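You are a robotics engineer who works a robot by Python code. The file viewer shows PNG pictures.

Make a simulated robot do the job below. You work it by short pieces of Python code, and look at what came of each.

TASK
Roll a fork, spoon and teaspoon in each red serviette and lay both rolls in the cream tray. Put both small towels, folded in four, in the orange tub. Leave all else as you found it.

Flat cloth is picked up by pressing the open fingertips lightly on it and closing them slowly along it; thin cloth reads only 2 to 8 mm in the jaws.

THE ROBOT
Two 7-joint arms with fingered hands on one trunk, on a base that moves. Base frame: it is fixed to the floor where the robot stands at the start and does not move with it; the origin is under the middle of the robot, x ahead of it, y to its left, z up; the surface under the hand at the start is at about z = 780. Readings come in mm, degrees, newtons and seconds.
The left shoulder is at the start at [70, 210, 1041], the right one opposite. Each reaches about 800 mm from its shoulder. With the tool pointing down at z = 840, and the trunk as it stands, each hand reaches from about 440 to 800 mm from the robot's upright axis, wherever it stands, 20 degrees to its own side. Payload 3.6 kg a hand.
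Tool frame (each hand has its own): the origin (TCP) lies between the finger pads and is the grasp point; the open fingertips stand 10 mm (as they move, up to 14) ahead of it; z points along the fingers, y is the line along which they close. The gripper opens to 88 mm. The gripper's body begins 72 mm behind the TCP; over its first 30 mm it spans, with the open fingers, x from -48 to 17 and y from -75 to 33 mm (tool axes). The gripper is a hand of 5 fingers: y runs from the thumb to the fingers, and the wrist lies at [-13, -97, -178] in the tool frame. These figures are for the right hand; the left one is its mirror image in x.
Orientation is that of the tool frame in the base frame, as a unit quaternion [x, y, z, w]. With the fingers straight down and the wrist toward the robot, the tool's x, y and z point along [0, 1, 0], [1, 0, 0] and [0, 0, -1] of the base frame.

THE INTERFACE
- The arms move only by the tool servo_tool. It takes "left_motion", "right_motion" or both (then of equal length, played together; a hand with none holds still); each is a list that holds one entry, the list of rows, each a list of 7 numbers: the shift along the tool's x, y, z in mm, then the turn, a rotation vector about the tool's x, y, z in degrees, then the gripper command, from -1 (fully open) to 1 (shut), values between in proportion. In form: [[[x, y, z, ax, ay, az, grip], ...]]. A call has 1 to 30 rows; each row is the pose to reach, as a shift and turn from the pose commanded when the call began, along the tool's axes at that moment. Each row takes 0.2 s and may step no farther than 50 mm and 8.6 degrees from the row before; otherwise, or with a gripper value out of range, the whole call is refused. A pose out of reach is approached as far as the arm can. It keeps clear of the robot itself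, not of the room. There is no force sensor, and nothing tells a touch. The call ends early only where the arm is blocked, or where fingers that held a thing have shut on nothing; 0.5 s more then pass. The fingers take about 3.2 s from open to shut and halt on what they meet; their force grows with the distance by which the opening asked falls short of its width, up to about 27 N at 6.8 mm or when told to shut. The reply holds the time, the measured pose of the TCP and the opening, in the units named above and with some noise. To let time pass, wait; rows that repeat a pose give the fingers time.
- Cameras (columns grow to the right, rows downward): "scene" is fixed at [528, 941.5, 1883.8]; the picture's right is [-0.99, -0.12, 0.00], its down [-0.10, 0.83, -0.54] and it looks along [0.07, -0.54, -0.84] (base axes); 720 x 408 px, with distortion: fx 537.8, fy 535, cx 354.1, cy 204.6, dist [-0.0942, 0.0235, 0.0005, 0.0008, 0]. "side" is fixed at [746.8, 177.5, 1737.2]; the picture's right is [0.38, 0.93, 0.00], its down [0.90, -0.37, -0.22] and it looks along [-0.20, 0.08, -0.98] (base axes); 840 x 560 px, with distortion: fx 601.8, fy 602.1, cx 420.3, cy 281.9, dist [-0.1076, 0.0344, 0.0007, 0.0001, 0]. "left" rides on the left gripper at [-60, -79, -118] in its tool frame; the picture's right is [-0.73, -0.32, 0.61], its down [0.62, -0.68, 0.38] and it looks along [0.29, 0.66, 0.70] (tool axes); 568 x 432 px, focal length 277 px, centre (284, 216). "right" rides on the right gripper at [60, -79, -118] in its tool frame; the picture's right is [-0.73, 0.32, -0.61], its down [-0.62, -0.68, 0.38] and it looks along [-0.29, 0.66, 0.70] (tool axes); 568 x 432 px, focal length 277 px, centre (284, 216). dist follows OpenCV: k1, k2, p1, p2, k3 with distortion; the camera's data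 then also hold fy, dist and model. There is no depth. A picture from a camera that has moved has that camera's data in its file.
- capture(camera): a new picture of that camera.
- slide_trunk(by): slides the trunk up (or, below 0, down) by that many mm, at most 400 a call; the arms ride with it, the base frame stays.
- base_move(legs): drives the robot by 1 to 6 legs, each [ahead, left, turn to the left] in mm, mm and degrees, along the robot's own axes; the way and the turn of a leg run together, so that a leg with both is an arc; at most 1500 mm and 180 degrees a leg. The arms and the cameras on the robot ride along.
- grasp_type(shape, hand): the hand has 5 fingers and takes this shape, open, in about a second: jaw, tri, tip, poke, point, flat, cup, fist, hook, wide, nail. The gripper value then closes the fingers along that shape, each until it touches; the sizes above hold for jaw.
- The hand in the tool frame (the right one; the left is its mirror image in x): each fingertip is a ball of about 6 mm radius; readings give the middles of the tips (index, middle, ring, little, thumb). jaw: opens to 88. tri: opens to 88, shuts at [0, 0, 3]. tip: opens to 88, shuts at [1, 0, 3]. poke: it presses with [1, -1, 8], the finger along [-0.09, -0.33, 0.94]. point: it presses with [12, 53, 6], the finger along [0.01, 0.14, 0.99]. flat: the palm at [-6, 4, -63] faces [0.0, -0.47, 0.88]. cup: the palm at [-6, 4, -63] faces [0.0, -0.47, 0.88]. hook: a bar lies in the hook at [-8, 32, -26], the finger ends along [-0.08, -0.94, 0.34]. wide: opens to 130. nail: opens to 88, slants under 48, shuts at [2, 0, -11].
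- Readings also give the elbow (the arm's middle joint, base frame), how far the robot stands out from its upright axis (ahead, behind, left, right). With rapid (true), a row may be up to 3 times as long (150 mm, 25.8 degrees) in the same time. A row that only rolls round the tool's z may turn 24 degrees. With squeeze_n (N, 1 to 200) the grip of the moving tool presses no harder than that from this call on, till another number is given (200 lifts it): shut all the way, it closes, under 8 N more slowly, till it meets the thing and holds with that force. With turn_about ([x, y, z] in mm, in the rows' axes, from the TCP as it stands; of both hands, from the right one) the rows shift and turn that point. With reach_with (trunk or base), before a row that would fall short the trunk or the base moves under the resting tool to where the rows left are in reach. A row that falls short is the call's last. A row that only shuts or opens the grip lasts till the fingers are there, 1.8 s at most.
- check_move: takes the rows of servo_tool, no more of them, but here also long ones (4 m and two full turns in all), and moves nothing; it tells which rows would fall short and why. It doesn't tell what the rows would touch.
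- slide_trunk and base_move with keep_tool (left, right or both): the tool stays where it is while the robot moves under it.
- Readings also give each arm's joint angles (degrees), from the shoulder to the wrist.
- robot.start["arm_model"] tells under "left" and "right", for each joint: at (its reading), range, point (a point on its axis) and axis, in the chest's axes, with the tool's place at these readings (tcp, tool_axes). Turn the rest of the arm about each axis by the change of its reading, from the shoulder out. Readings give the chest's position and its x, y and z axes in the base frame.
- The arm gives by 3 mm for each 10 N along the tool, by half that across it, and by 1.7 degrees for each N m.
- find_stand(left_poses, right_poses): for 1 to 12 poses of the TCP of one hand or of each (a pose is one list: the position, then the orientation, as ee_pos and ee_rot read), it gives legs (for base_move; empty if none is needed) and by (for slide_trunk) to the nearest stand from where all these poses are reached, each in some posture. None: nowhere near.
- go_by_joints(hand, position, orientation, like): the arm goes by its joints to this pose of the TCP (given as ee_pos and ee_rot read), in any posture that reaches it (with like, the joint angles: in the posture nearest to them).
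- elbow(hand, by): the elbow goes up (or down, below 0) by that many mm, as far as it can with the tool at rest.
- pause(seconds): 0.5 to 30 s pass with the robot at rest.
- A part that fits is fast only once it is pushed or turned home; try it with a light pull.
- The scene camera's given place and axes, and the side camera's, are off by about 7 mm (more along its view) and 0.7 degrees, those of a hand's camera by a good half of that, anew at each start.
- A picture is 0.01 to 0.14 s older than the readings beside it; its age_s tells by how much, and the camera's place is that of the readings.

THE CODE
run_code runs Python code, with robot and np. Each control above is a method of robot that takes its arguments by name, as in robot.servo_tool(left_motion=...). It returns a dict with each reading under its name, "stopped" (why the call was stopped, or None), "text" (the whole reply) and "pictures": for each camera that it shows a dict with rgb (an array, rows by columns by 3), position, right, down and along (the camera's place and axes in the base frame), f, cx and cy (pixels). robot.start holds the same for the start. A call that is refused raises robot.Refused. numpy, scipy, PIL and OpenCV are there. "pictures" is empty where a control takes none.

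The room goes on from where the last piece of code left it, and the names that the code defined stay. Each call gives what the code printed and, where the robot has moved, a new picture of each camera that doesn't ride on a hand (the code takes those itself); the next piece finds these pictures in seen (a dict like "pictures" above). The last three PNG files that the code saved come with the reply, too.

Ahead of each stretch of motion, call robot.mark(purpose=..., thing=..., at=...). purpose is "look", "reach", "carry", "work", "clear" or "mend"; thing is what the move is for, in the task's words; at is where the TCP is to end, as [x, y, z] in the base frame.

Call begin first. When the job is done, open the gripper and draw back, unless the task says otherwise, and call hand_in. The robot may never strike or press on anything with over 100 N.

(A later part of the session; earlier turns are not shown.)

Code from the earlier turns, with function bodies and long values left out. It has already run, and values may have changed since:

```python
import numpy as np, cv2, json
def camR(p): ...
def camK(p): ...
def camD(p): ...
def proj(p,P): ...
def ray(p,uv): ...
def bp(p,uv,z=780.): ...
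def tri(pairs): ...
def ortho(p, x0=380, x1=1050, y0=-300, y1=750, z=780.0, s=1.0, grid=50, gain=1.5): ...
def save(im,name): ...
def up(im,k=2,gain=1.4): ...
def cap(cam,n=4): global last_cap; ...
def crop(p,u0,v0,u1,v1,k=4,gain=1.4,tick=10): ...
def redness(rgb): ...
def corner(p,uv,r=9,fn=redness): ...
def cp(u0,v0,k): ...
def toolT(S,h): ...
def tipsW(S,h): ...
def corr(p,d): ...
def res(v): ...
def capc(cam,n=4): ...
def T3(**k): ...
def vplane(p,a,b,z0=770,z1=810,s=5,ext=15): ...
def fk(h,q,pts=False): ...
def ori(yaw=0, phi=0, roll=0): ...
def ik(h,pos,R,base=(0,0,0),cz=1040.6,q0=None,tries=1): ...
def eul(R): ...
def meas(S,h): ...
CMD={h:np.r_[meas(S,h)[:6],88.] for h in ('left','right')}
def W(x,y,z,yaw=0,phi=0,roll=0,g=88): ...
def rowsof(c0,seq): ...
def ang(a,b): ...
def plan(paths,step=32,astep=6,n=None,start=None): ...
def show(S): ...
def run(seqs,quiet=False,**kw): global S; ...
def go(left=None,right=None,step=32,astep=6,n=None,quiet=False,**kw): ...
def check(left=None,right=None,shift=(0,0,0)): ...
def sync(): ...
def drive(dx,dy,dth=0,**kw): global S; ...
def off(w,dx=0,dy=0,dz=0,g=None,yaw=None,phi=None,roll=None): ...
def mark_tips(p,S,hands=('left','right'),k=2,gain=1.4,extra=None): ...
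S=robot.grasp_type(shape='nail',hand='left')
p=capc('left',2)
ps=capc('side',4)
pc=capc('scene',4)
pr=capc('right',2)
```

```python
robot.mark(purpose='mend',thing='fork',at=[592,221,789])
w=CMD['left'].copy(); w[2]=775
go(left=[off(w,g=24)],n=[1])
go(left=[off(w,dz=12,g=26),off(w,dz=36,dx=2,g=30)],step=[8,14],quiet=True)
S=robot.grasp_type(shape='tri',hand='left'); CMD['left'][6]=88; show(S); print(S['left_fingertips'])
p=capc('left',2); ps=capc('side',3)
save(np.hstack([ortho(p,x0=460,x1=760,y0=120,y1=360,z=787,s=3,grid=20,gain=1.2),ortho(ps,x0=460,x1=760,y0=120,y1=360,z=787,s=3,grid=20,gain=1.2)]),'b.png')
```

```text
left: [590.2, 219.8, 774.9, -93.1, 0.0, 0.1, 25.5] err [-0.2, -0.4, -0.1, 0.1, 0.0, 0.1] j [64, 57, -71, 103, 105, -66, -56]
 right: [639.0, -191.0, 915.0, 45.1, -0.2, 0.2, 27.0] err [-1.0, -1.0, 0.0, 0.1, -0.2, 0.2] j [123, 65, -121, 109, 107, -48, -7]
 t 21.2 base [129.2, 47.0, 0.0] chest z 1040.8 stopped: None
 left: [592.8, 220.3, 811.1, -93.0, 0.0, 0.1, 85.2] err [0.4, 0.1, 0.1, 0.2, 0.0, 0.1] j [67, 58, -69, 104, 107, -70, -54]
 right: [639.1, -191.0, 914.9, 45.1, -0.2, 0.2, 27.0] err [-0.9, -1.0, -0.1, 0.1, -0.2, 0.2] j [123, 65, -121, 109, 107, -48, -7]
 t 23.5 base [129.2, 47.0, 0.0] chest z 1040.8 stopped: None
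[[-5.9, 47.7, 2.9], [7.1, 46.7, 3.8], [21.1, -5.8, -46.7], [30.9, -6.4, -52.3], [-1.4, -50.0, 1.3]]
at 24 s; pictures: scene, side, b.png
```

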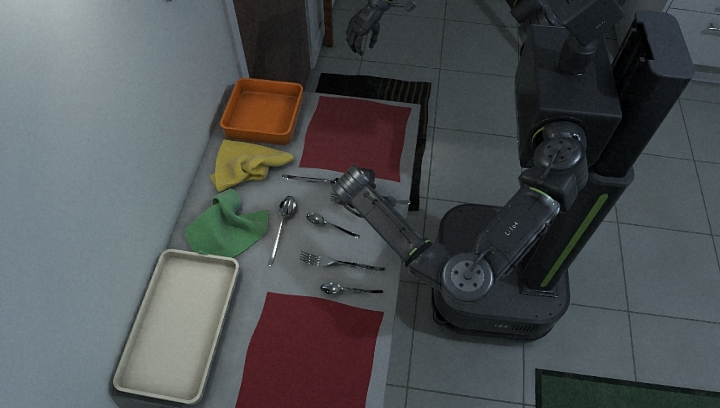

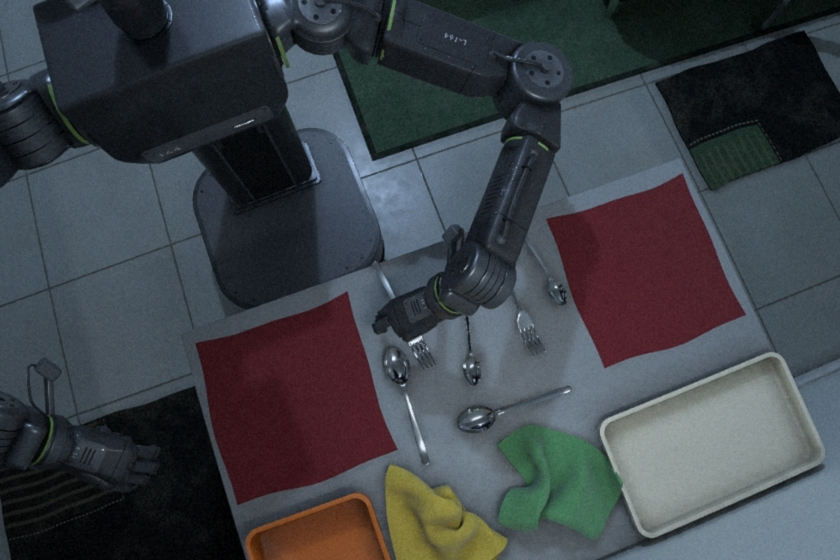

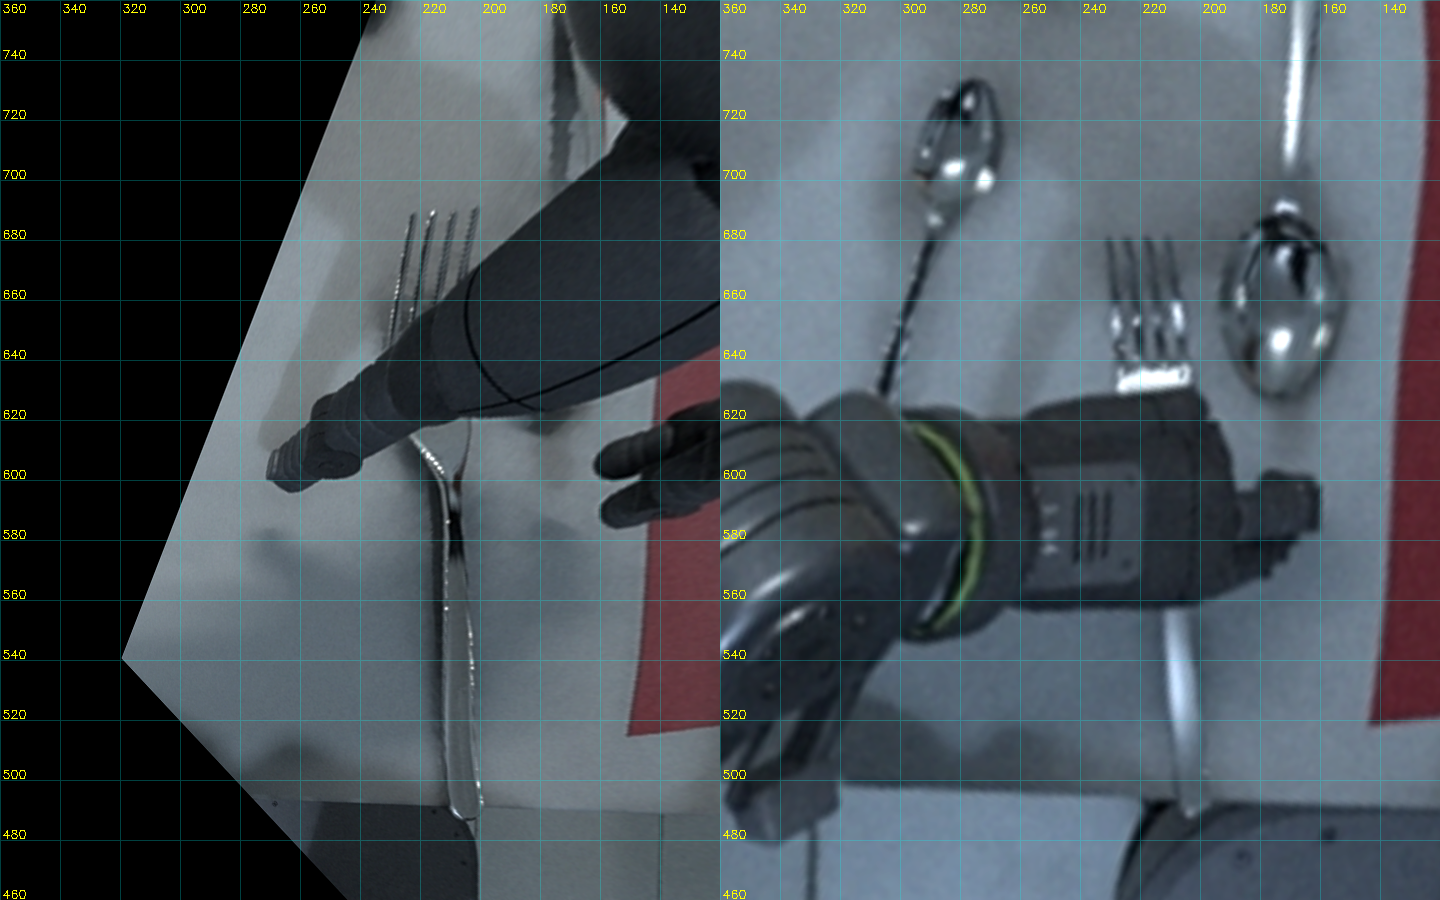

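```python
w=W(592,212,788.3,-84.4,-3,g=16)
go(left=[off(w,dz=14,g=17),off(w,dz=13.5,g=16),w],n=[3,1,3])
print(S['left_fingertips'], np.round(tipsW(S,'left'),1).tolist())
p=capc('left',2); save(mark_tips(p,S,('left',),k=4,gain=1.6)[500:1500,700:1800],'a.png')
```

```text
left: [592.0, 212.1, 790.5, -84.5, -2.8, -0.0, 16.8] err [0.0, 0.1, 2.2, -0.1, 0.2, -0.0] j [65, 60, -72, 106, 105, -60, -47]
 right: [638.6, -191.1, 914.9, 45.1, -0.2, 0.2, 27.0] err [-1.4, -1.1, -0.1, 0.1, -0.2, 0.2] j [123, 65, -121, 109, 107, -48, -7]
 t 25.9 base [129.2, 47.0, 0.0] chest z 1040.4 stopped: None
[[-6.8, 14.3, 3.7], [6.7, 14.6, 4.0], [21.1, -5.8, -46.7], [29.5, -6.8, -52.0], [0.0, -15.0, 2.1]] [[586.6, 197.1, 787.5], [600.1, 198.0, 787.2], [612.2, 222.1, 836.9], [620.5, 224.2, 842.1], [590.6, 226.9, 787.7]]
at 26 s; pictures: scene, side, a.png
```

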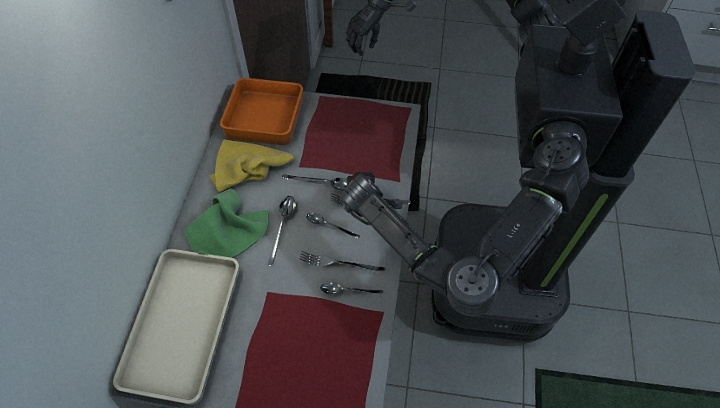

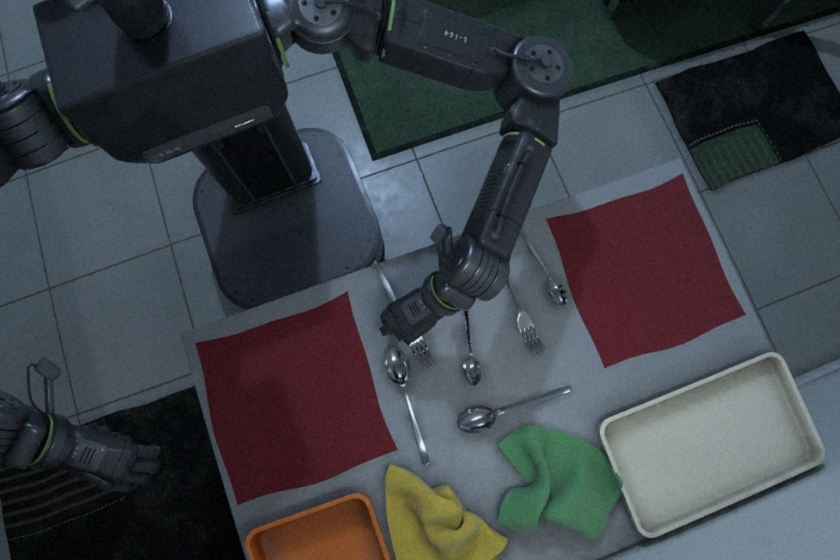

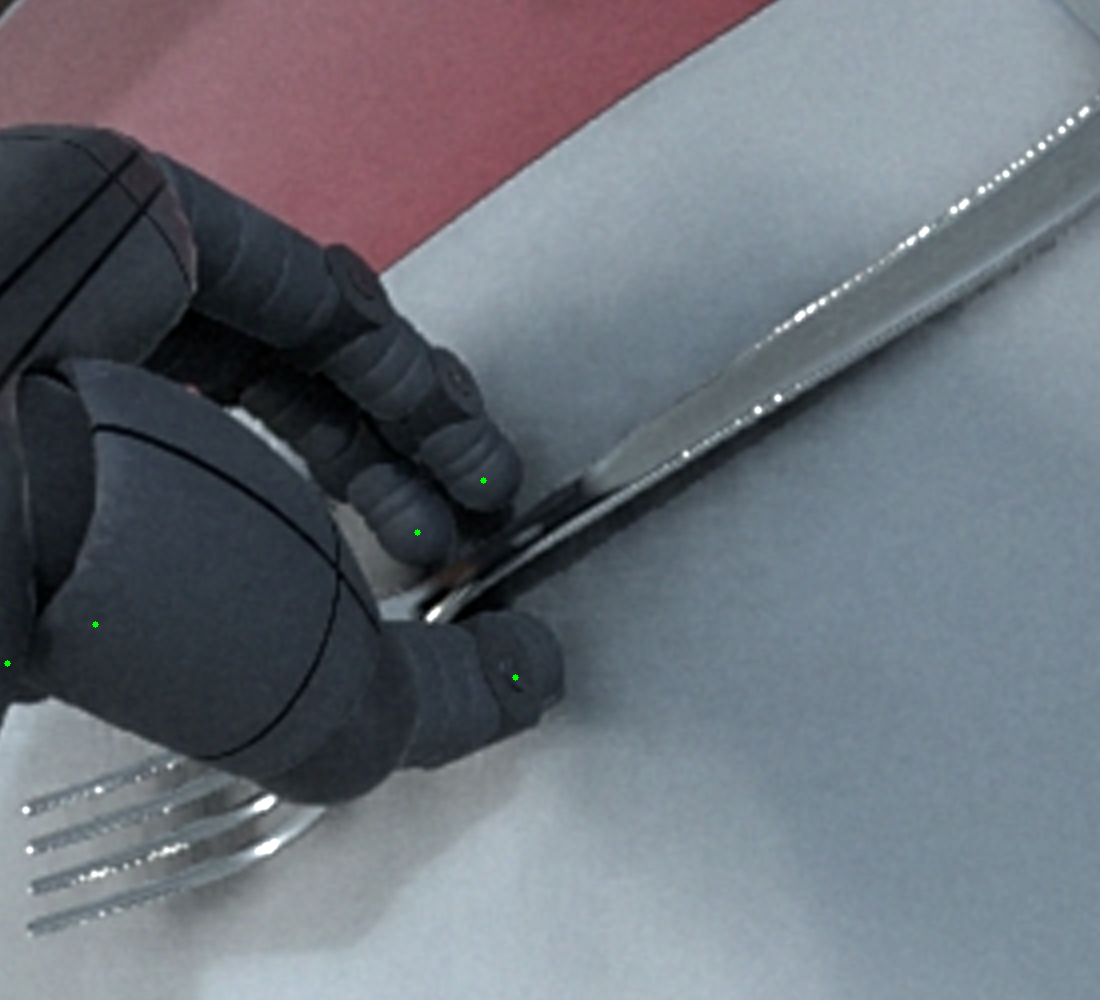

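```python
w=W(592,211.5,789.7,-84.4,-3,g=14)
go(left=[w,off(w,g=0)],n=[1,1],squeeze_n=6)
print(S['left_fingertips'], np.round(tipsW(S,'left'),1).tolist())
p=capc('left',2); save(mark_tips(p,S,('left',),k=4,gain=1.6)[500:1500,700:1800],'a.png')
```

```text
left: [592.1, 212.0, 789.9, -84.5, -2.7, -0.1, 12.2] err [0.1, 0.5, 0.2, -0.1, 0.3, -0.1] j [65, 60, -72, 106, 105, -60, -47]
 right: [639.1, -190.9, 915.0, 45.1, -0.2, 0.2, 27.0] err [-0.9, -0.9, 0.0, 0.1, -0.2, 0.2] j [123, 65, -121, 109, 107, -48, -7]
 t 27.3 base [129.2, 47.0, 0.0] chest z 1040.3 stopped: None
[[-6.4, 11.0, 1.4], [7.0, 9.6, 2.4], [20.4, -5.4, -52.1], [30.3, -5.8, -57.1], [1.0, -8.0, 1.2]] [[586.8, 200.4, 789.0], [600.0, 203.0, 787.9], [611.8, 221.8, 841.6], [621.6, 223.4, 846.6], [592.3, 220.0, 788.3]]
at 27 s; pictures: scene, side, a.png
```

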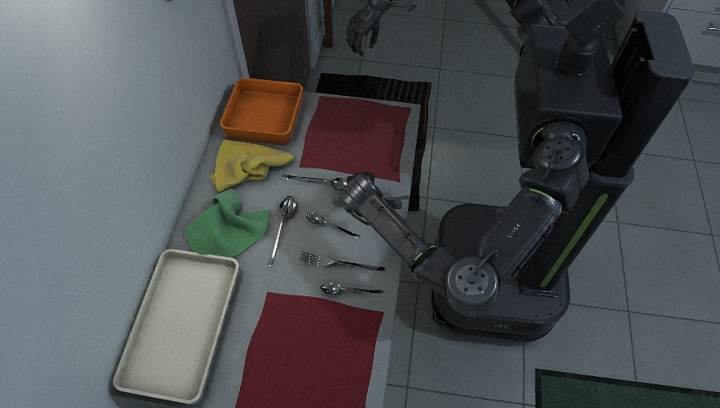

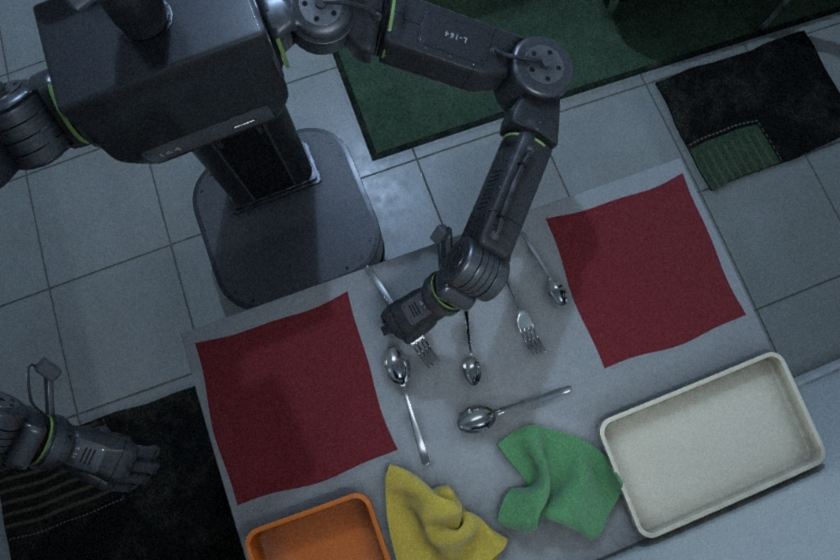

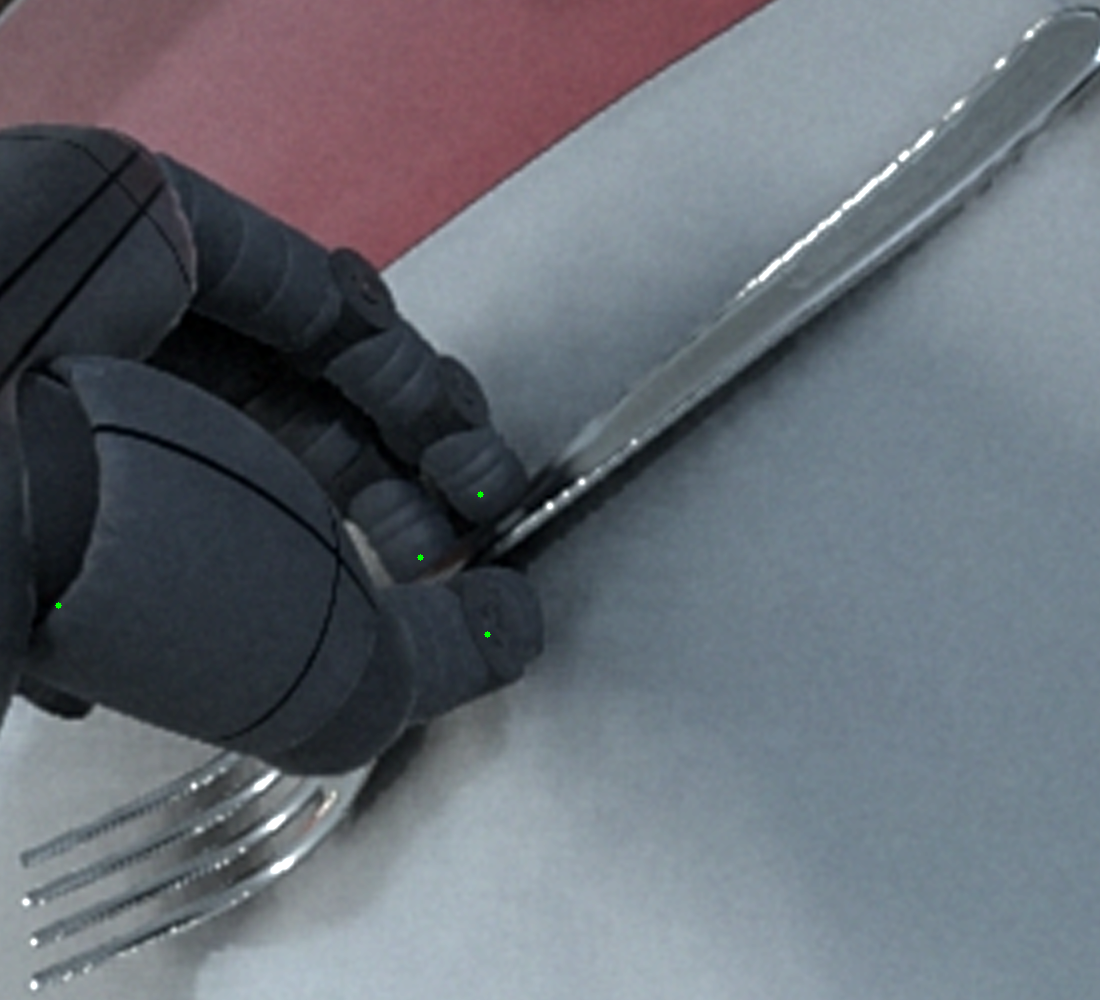

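```python
robot.mark(purpose='carry',thing='fork',at=[592,10,793])
w=CMD['left'].copy()
try: go(left=[off(w,dz=6),off(w,dz=24)],step=[4,7])
except Exception as e: print(e)
print(S['left_fingertips'])
p=capc('left',2); ps=capc('side',3); pc=capc('scene',3)
save(crop(p,120,60,520,420,3,1.5),'a.png')
save(np.hstack([crop(ps,340,240,460,390,6),np.pad(crop(pc,310,150,430,230,6,1.6),((0,420),(0,0),(0,0)))]),'b.png')
```

```text
left: [592.7, 211.2, 813.6, -84.5, -2.8, -0.0, 7.5] err [0.7, -0.3, -0.1, -0.1, 0.2, -0.0] j [67, 60, -70, 108, 106, -62, -45]
 right: [639.2, -190.9, 914.9, 45.1, -0.2, 0.2, 27.0] err [-0.8, -0.9, -0.1, 0.1, -0.2, 0.2] j [123, 65, -121, 109, 107, -48, -7]
 t 28.9 base [129.2, 47.0, 0.0] chest z 1040.3 stopped: None
[[-7.1, 6.9, 2.0], [6.9, 6.5, 1.7], [21.3, -3.2, -53.5], [31.0, -5.4, -59.1], [-0.7, -4.8, 0.8]]
at 29 s; pictures: scene, side, a.png, b.png
```

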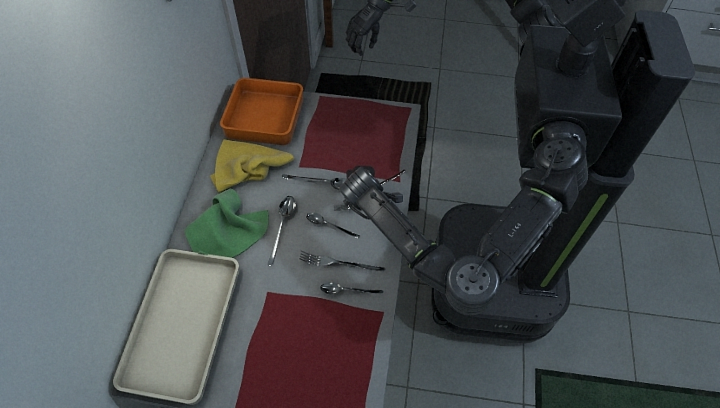

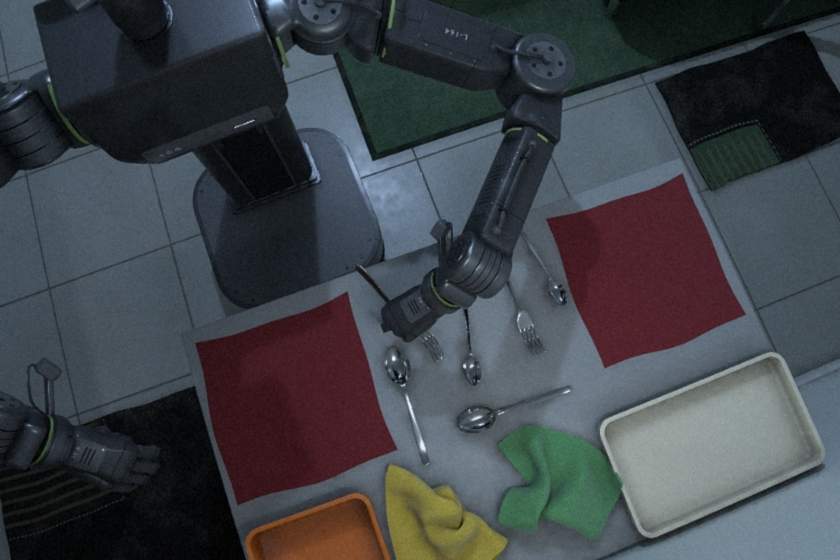

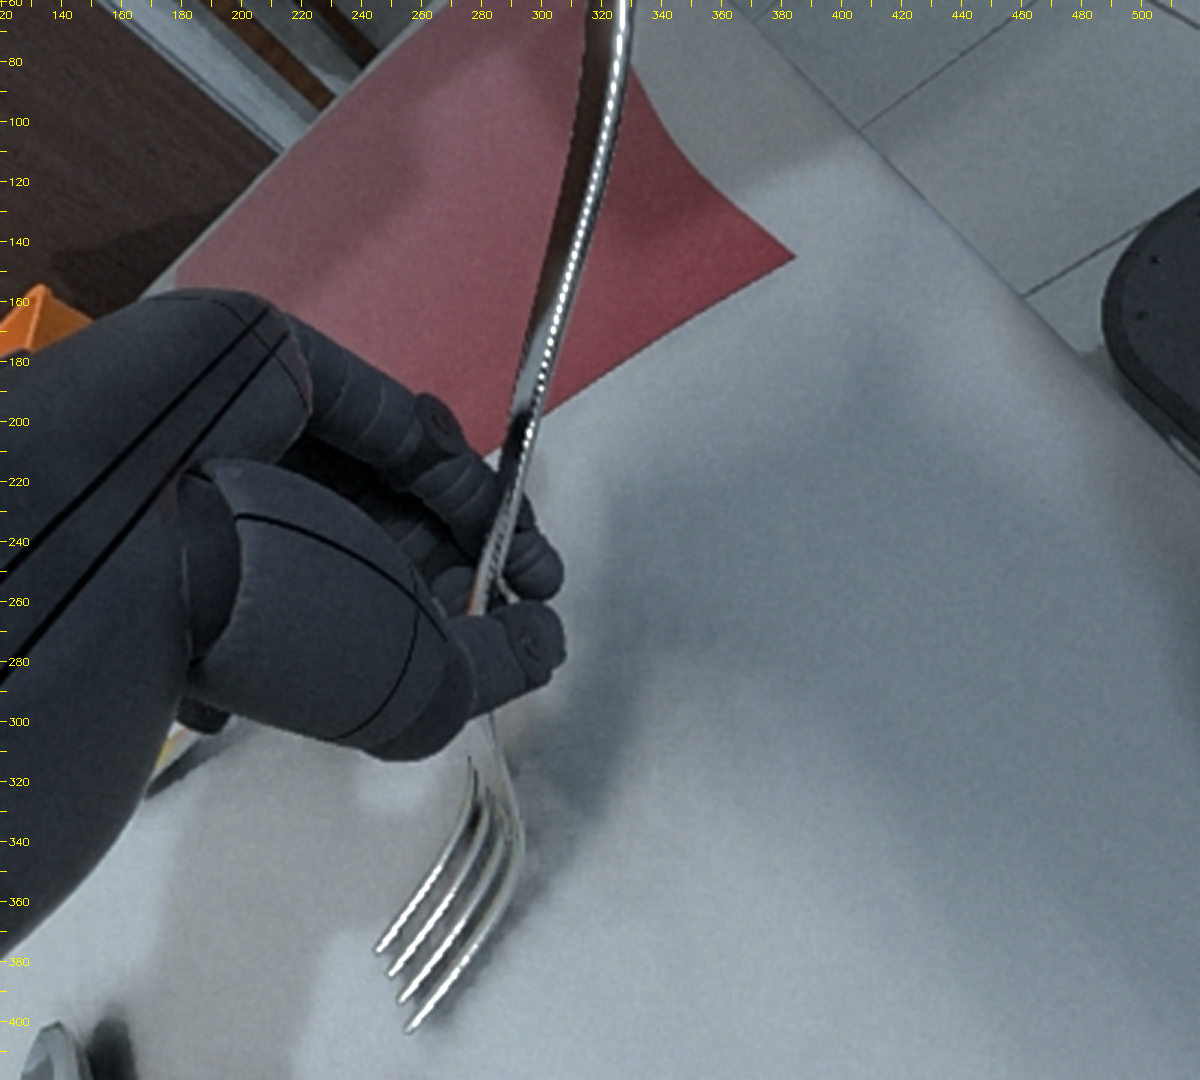

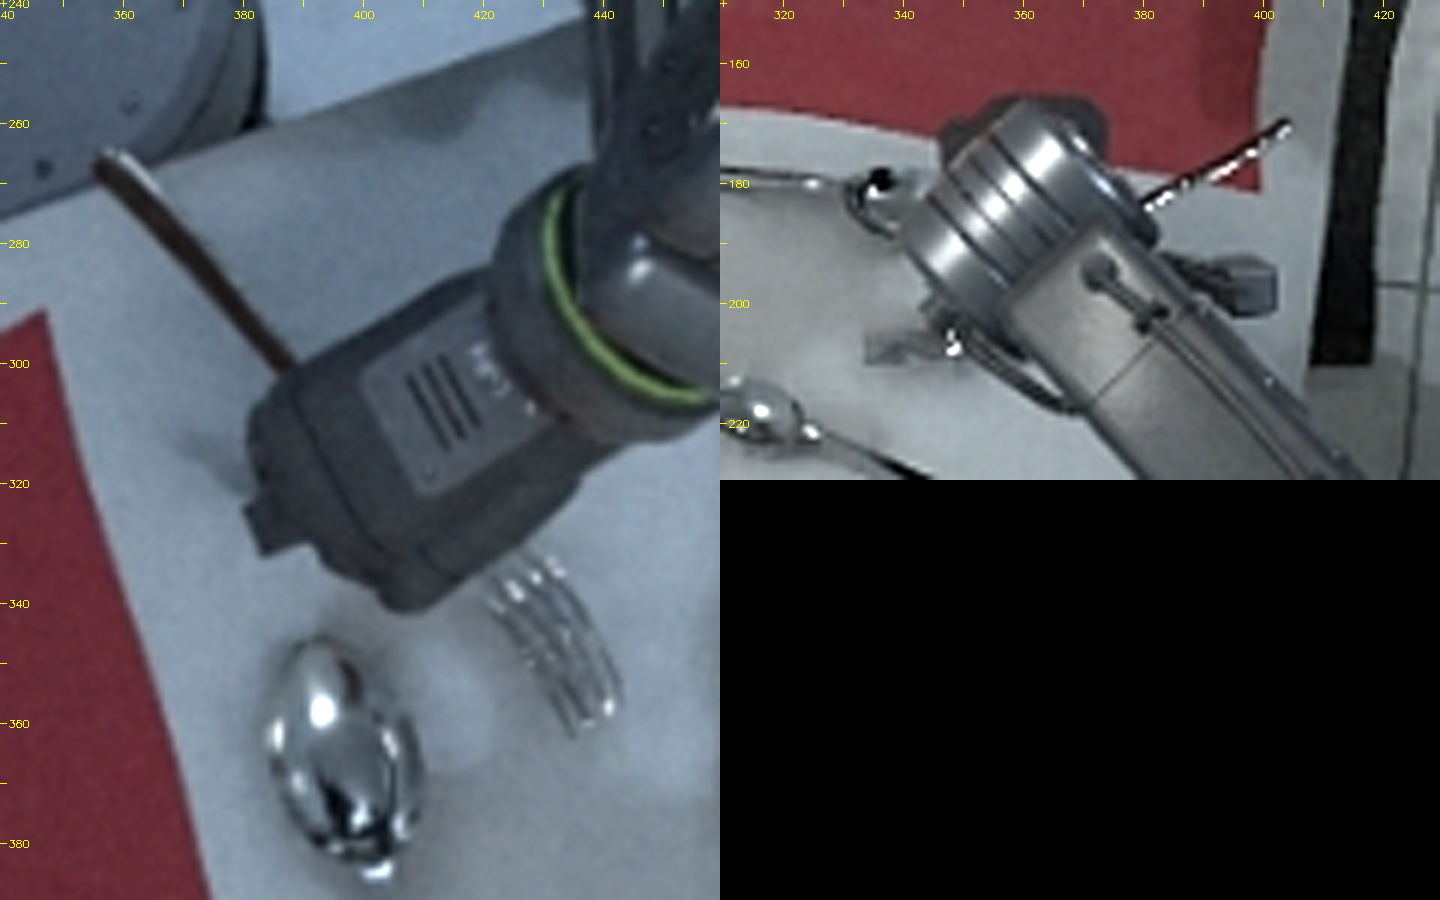

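```python
e=tri([(ps,(356,265.5)),(pc,(404.5,170.3))]); print(e)
print(tri([(p,(244.5,377)),(ps,(434.5,362))]), tri([(p,(255,403)),(ps,(442,357))]))
print(np.round(tipsW(S,'left'),1))
for z in (782,786): print(bp(p,[(244.5,377),(255,403)],z))
pr=capc('right',2); save(up(pr['rgb'],2),'a.png')
```

```text
(array([507.88422083, 173.30452504, 868.29463938]), [np.float64(1.1708058342521999), np.float64(1.1708058342520211)])
(array([676.80407524, 234.55907601, 770.25638737]), [np.float64(2.781031688312208), np.float64(2.781031688311993)]) (array([673.73171785, 250.08712697, 766.12682249]), [np.float64(3.8013627019236673), np.float64(3.8013627019237117)])
[[586.3 203.6 811.9]
 [600.2 205.3 812.2]
 [613.4 219.  866.9]
 [622.8 222.4 872.4]
 [591.5 215.9 812.6]]
[[666.59378384 240.97771149 782.        ]
 [660.41184704 257.14278797 782.        ]]
[[662.76237632 242.28447678 786.        ]
 [656.74799021 258.01142683 786.        ]]
at 29 s; pictures: a.png
```

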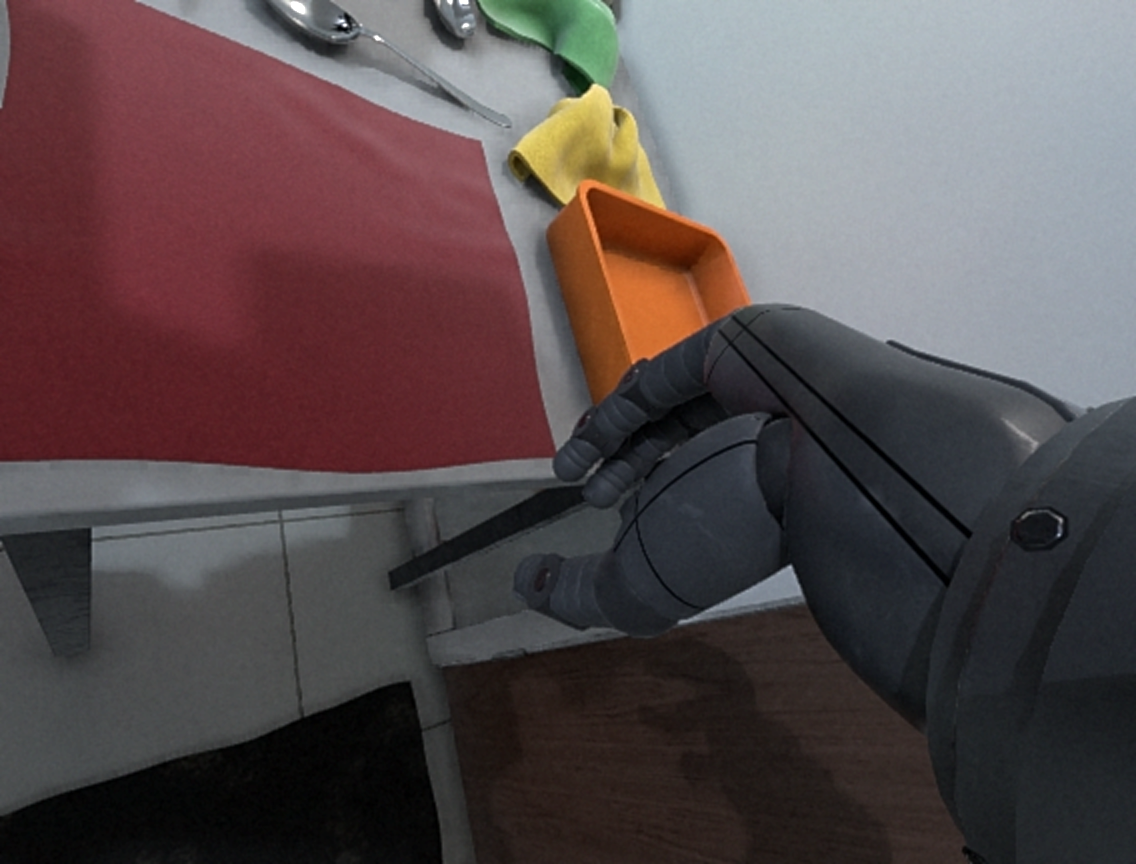

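```python
p=capc('left',8)
im=crop(p,230,200,340,340,9,2.4)
for u in proj(p,tipsW(S,'left')): cv2.circle(im,(int((u[0]-230+.5)*9),int((u[1]-200+.5)*9)),4,(0,255,0),-1)
save(im,'a.png')
```

```text
at 29 s; pictures: a.png
```

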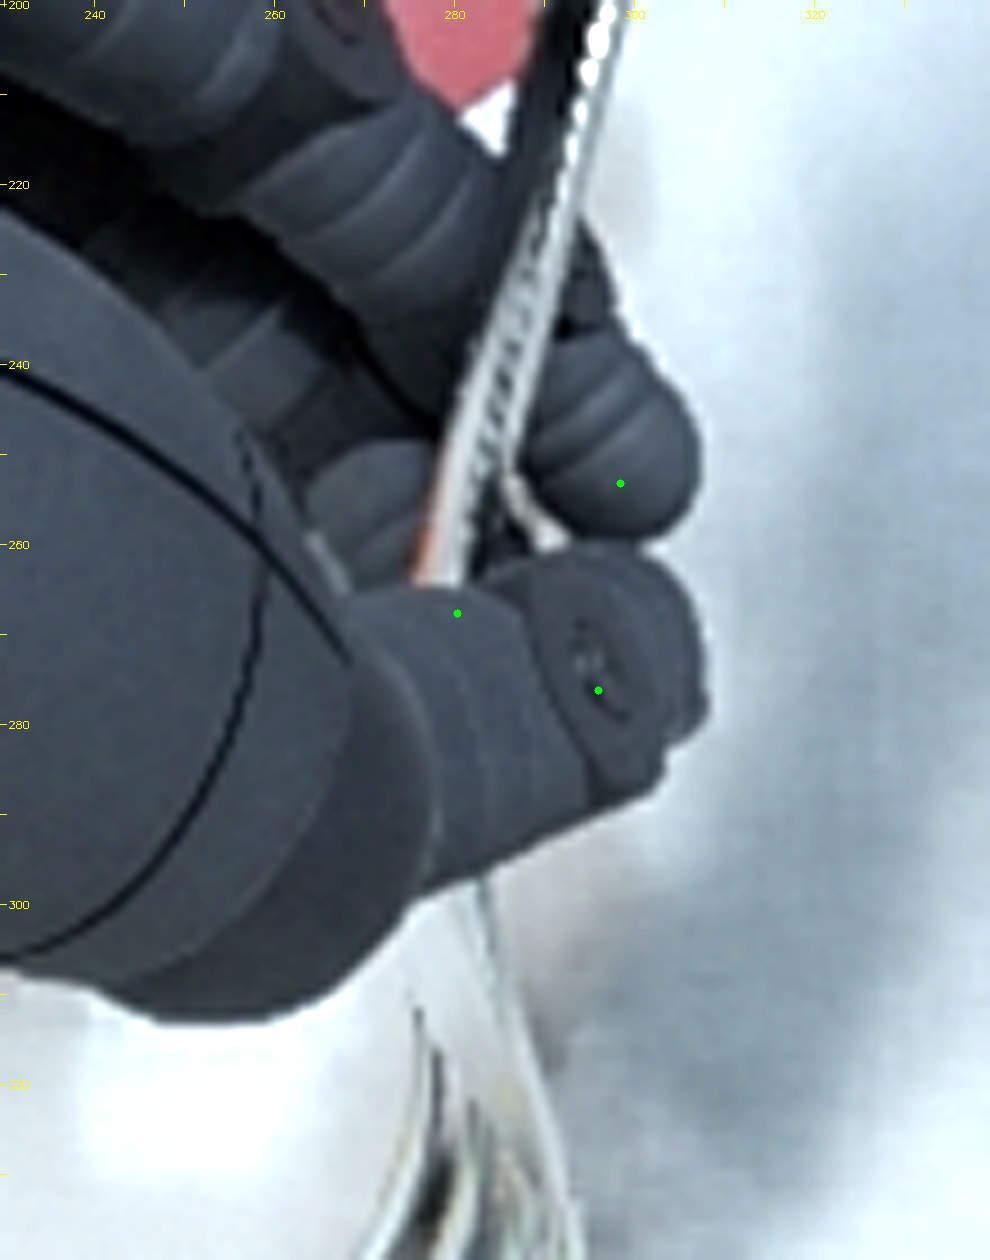

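```python
w=CMD['left'].copy()
try: go(left=[off(w,dz=14,dx=8,dy=3),off(w,dz=52,dx=22,dy=8)],step=[6,8],squeeze_n=9)
except Exception as e: print(e)
print(S['left_fingertips'])
p=capc('left',2); ps=capc('side',3); pc=capc('scene',3)
save(crop(p,120,30,520,432,3,1.5),'a.png')
save(np.hstack([crop(ps,340,240,460,390,6),np.pad(crop(pc,300,120,430,230,6,1.6),((0,240),(0,0),(0,0)))]),'b.png')
```

```text
left: [614.1, 219.1, 865.6, -84.5, -2.7, -0.1, 0.0] err [0.1, -0.4, -0.1, -0.1, 0.3, -0.1] j [72, 58, -67, 103, 110, -70, -45]
 right: [639.1, -190.9, 914.9, 45.1, -0.2, 0.2, 27.0] err [-0.9, -0.9, -0.1, 0.1, -0.2, 0.2] j [123, 65, -121, 109, 107, -48, -7]
 t 31.3 base [129.2, 47.0, 0.0] chest z 1040.3 stopped: None
[[-6.5, 3.8, 2.9], [7.3, 2.4, 2.9], [21.2, -4.5, -51.7], [30.8, -6.4, -56.8], [0.2, -3.8, 2.0]]
at 31 s; pictures: scene, side, a.png, b.png
```

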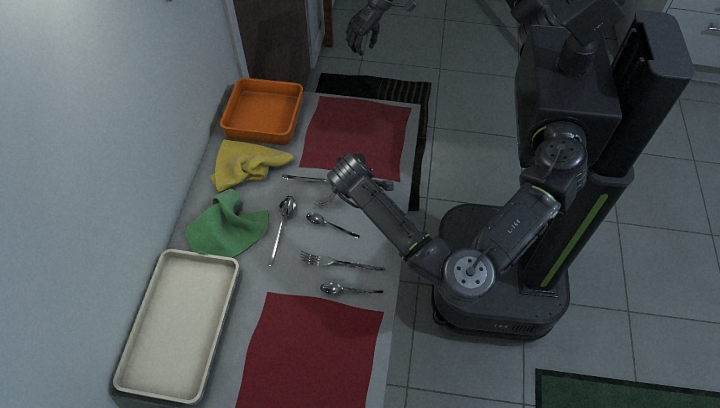

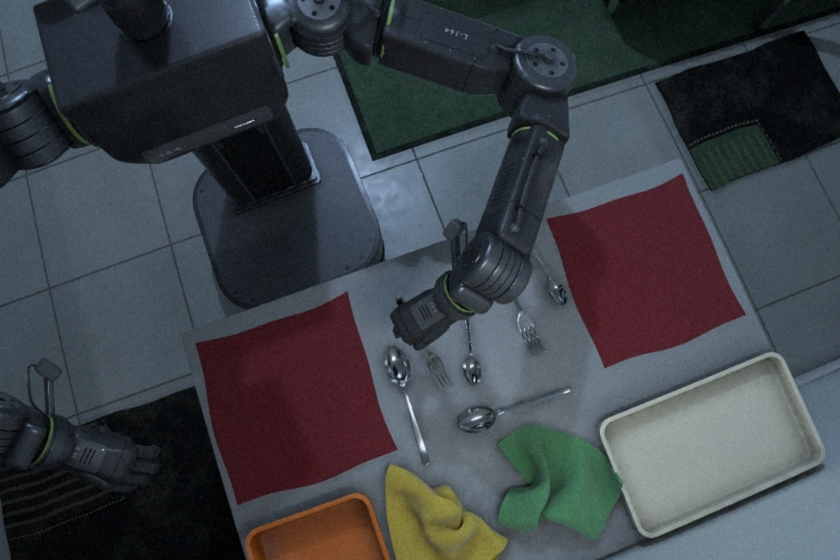

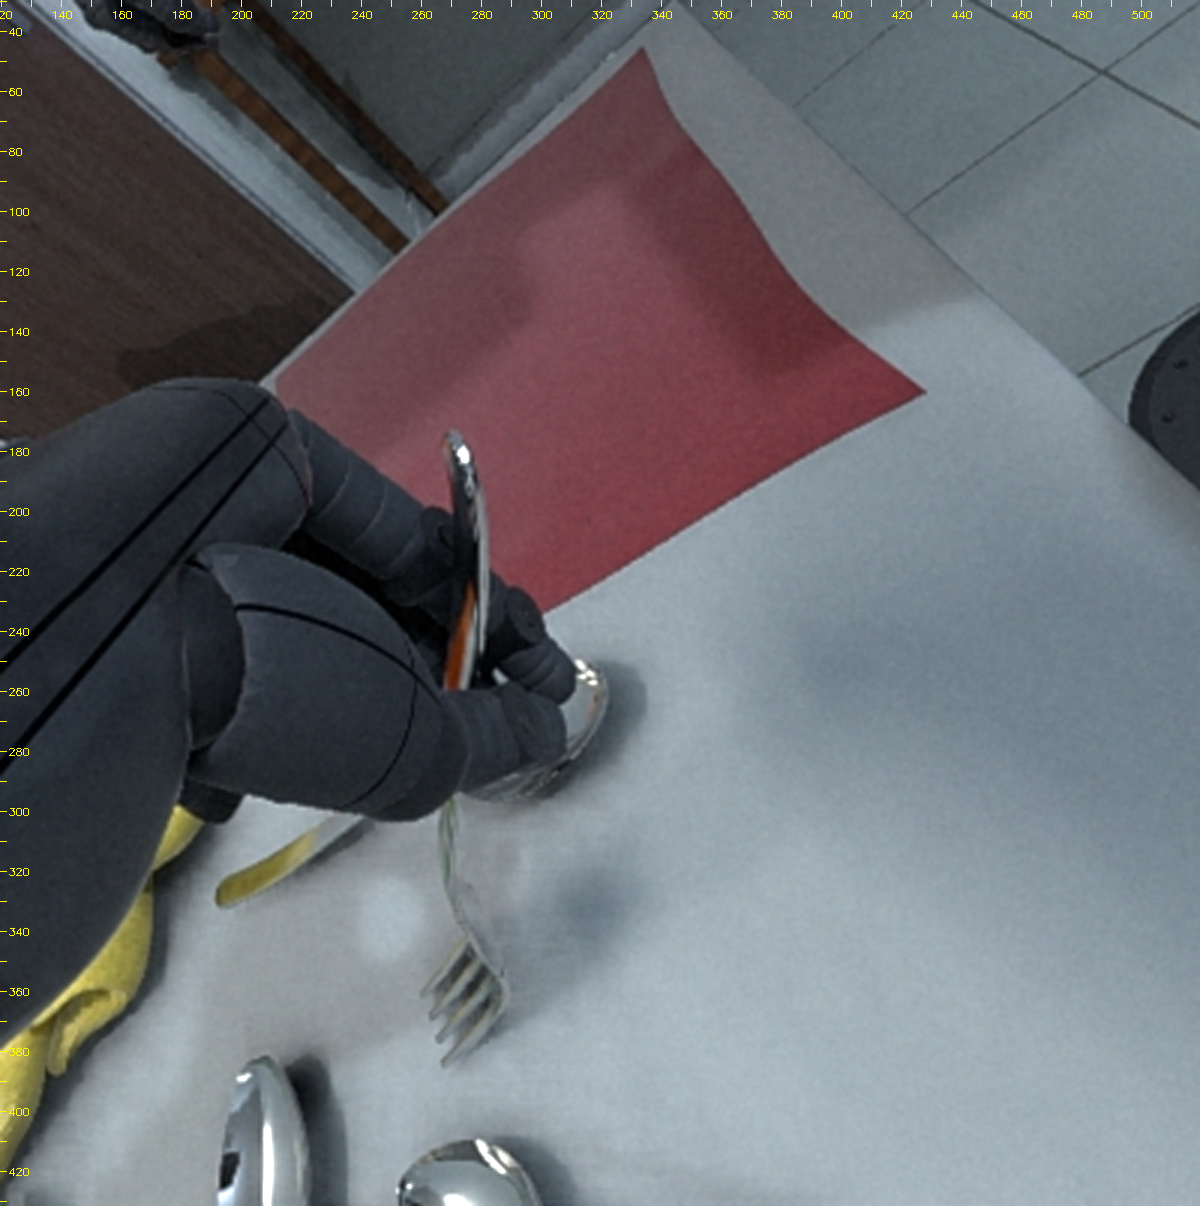

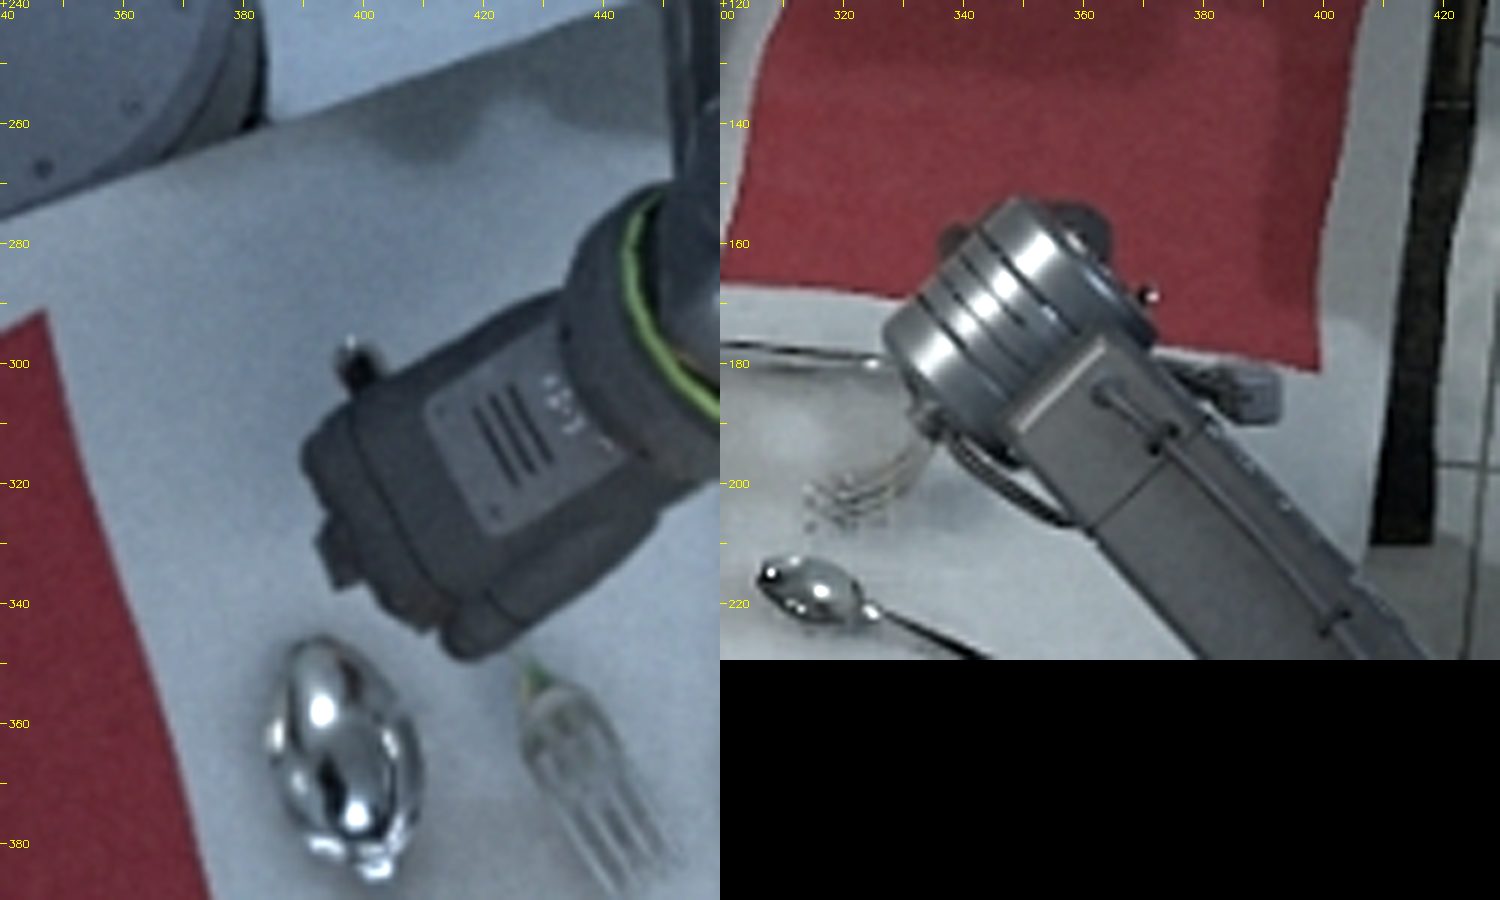

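```python
print('end',tri([(p,(270,174)),(ps,(397.5,296)),(pc,(372,168.5))]))
print('tines',bp(p,[(260,361),(262.5,370),(264.5,377),(267,385)],782).round(1))
print('neck',tri([(p,(269,320)),(ps,(427.5,351)),(pc,(333,193))]))
print(np.round(tipsW(S,'left'),1))
save(crop(ps,400,330,490,410,9),'a.png')
```

```text
end (array([582.41032565, 211.39436704, 916.64325526]), [np.float64(1.9875900808886557), np.float64(0.49143626650395567), np.float64(1.9947341238582306)])
tines [[717.5 225.7 782. ]
 [716.3 233.3 782. ]
 [715.3 239.  782. ]
 [713.9 245.4 782. ]]
neck (array([666.03883726, 224.51280498, 826.76573264]), [np.float64(5.1273763266835966), np.float64(5.394998702491533), np.float64(8.110987660678974)])
[[608.  214.6 862.9]
 [621.6 217.3 862.8]
 [634.7 228.1 917. ]
 [644.  231.1 922. ]
 [613.9 222.8 863.4]]
at 31 s; pictures: a.png
```

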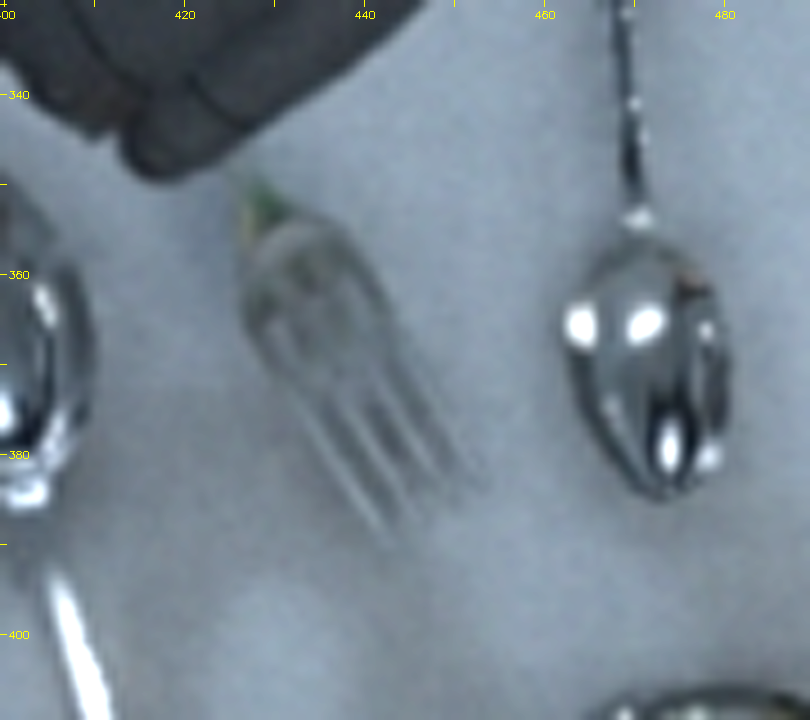

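```python
robot.mark(purpose='mend',thing='fork',at=[652,226,796])
w=CMD['left'].copy()
go(left=[W(651,225.5,824,-82,-3,g=0)],step=8)
p=capc('left',2); pc=capc('scene',2); ps=capc('side',2)
save(crop(p,120,30,520,432,3,1.5),'a.png')
save(np.hstack([crop(ps,370,260,490,410,6),np.pad(crop(pc,290,130,420,240,6,1.6),((0,240),(0,0),(0,0)))]),'b.png')
```

```text
left: [651.4, 225.1, 824.2, -81.9, -2.9, 0.0, 0.0] err [0.4, -0.4, 0.2, 0.1, 0.1, 0.0] j [69, 53, -68, 93, 107, -68, -50]
 right: [639.1, -191.0, 914.9, 45.1, -0.2, 0.2, 27.0] err [-0.9, -1.0, -0.1, 0.1, -0.2, 0.2] j [123, 65, -121, 109, 107, -48, -7]
 t 33.5 base [129.2, 47.0, 0.0] chest z 1040.3 stopped: None
at 33 s; pictures: scene, side, a.png, b.png
```

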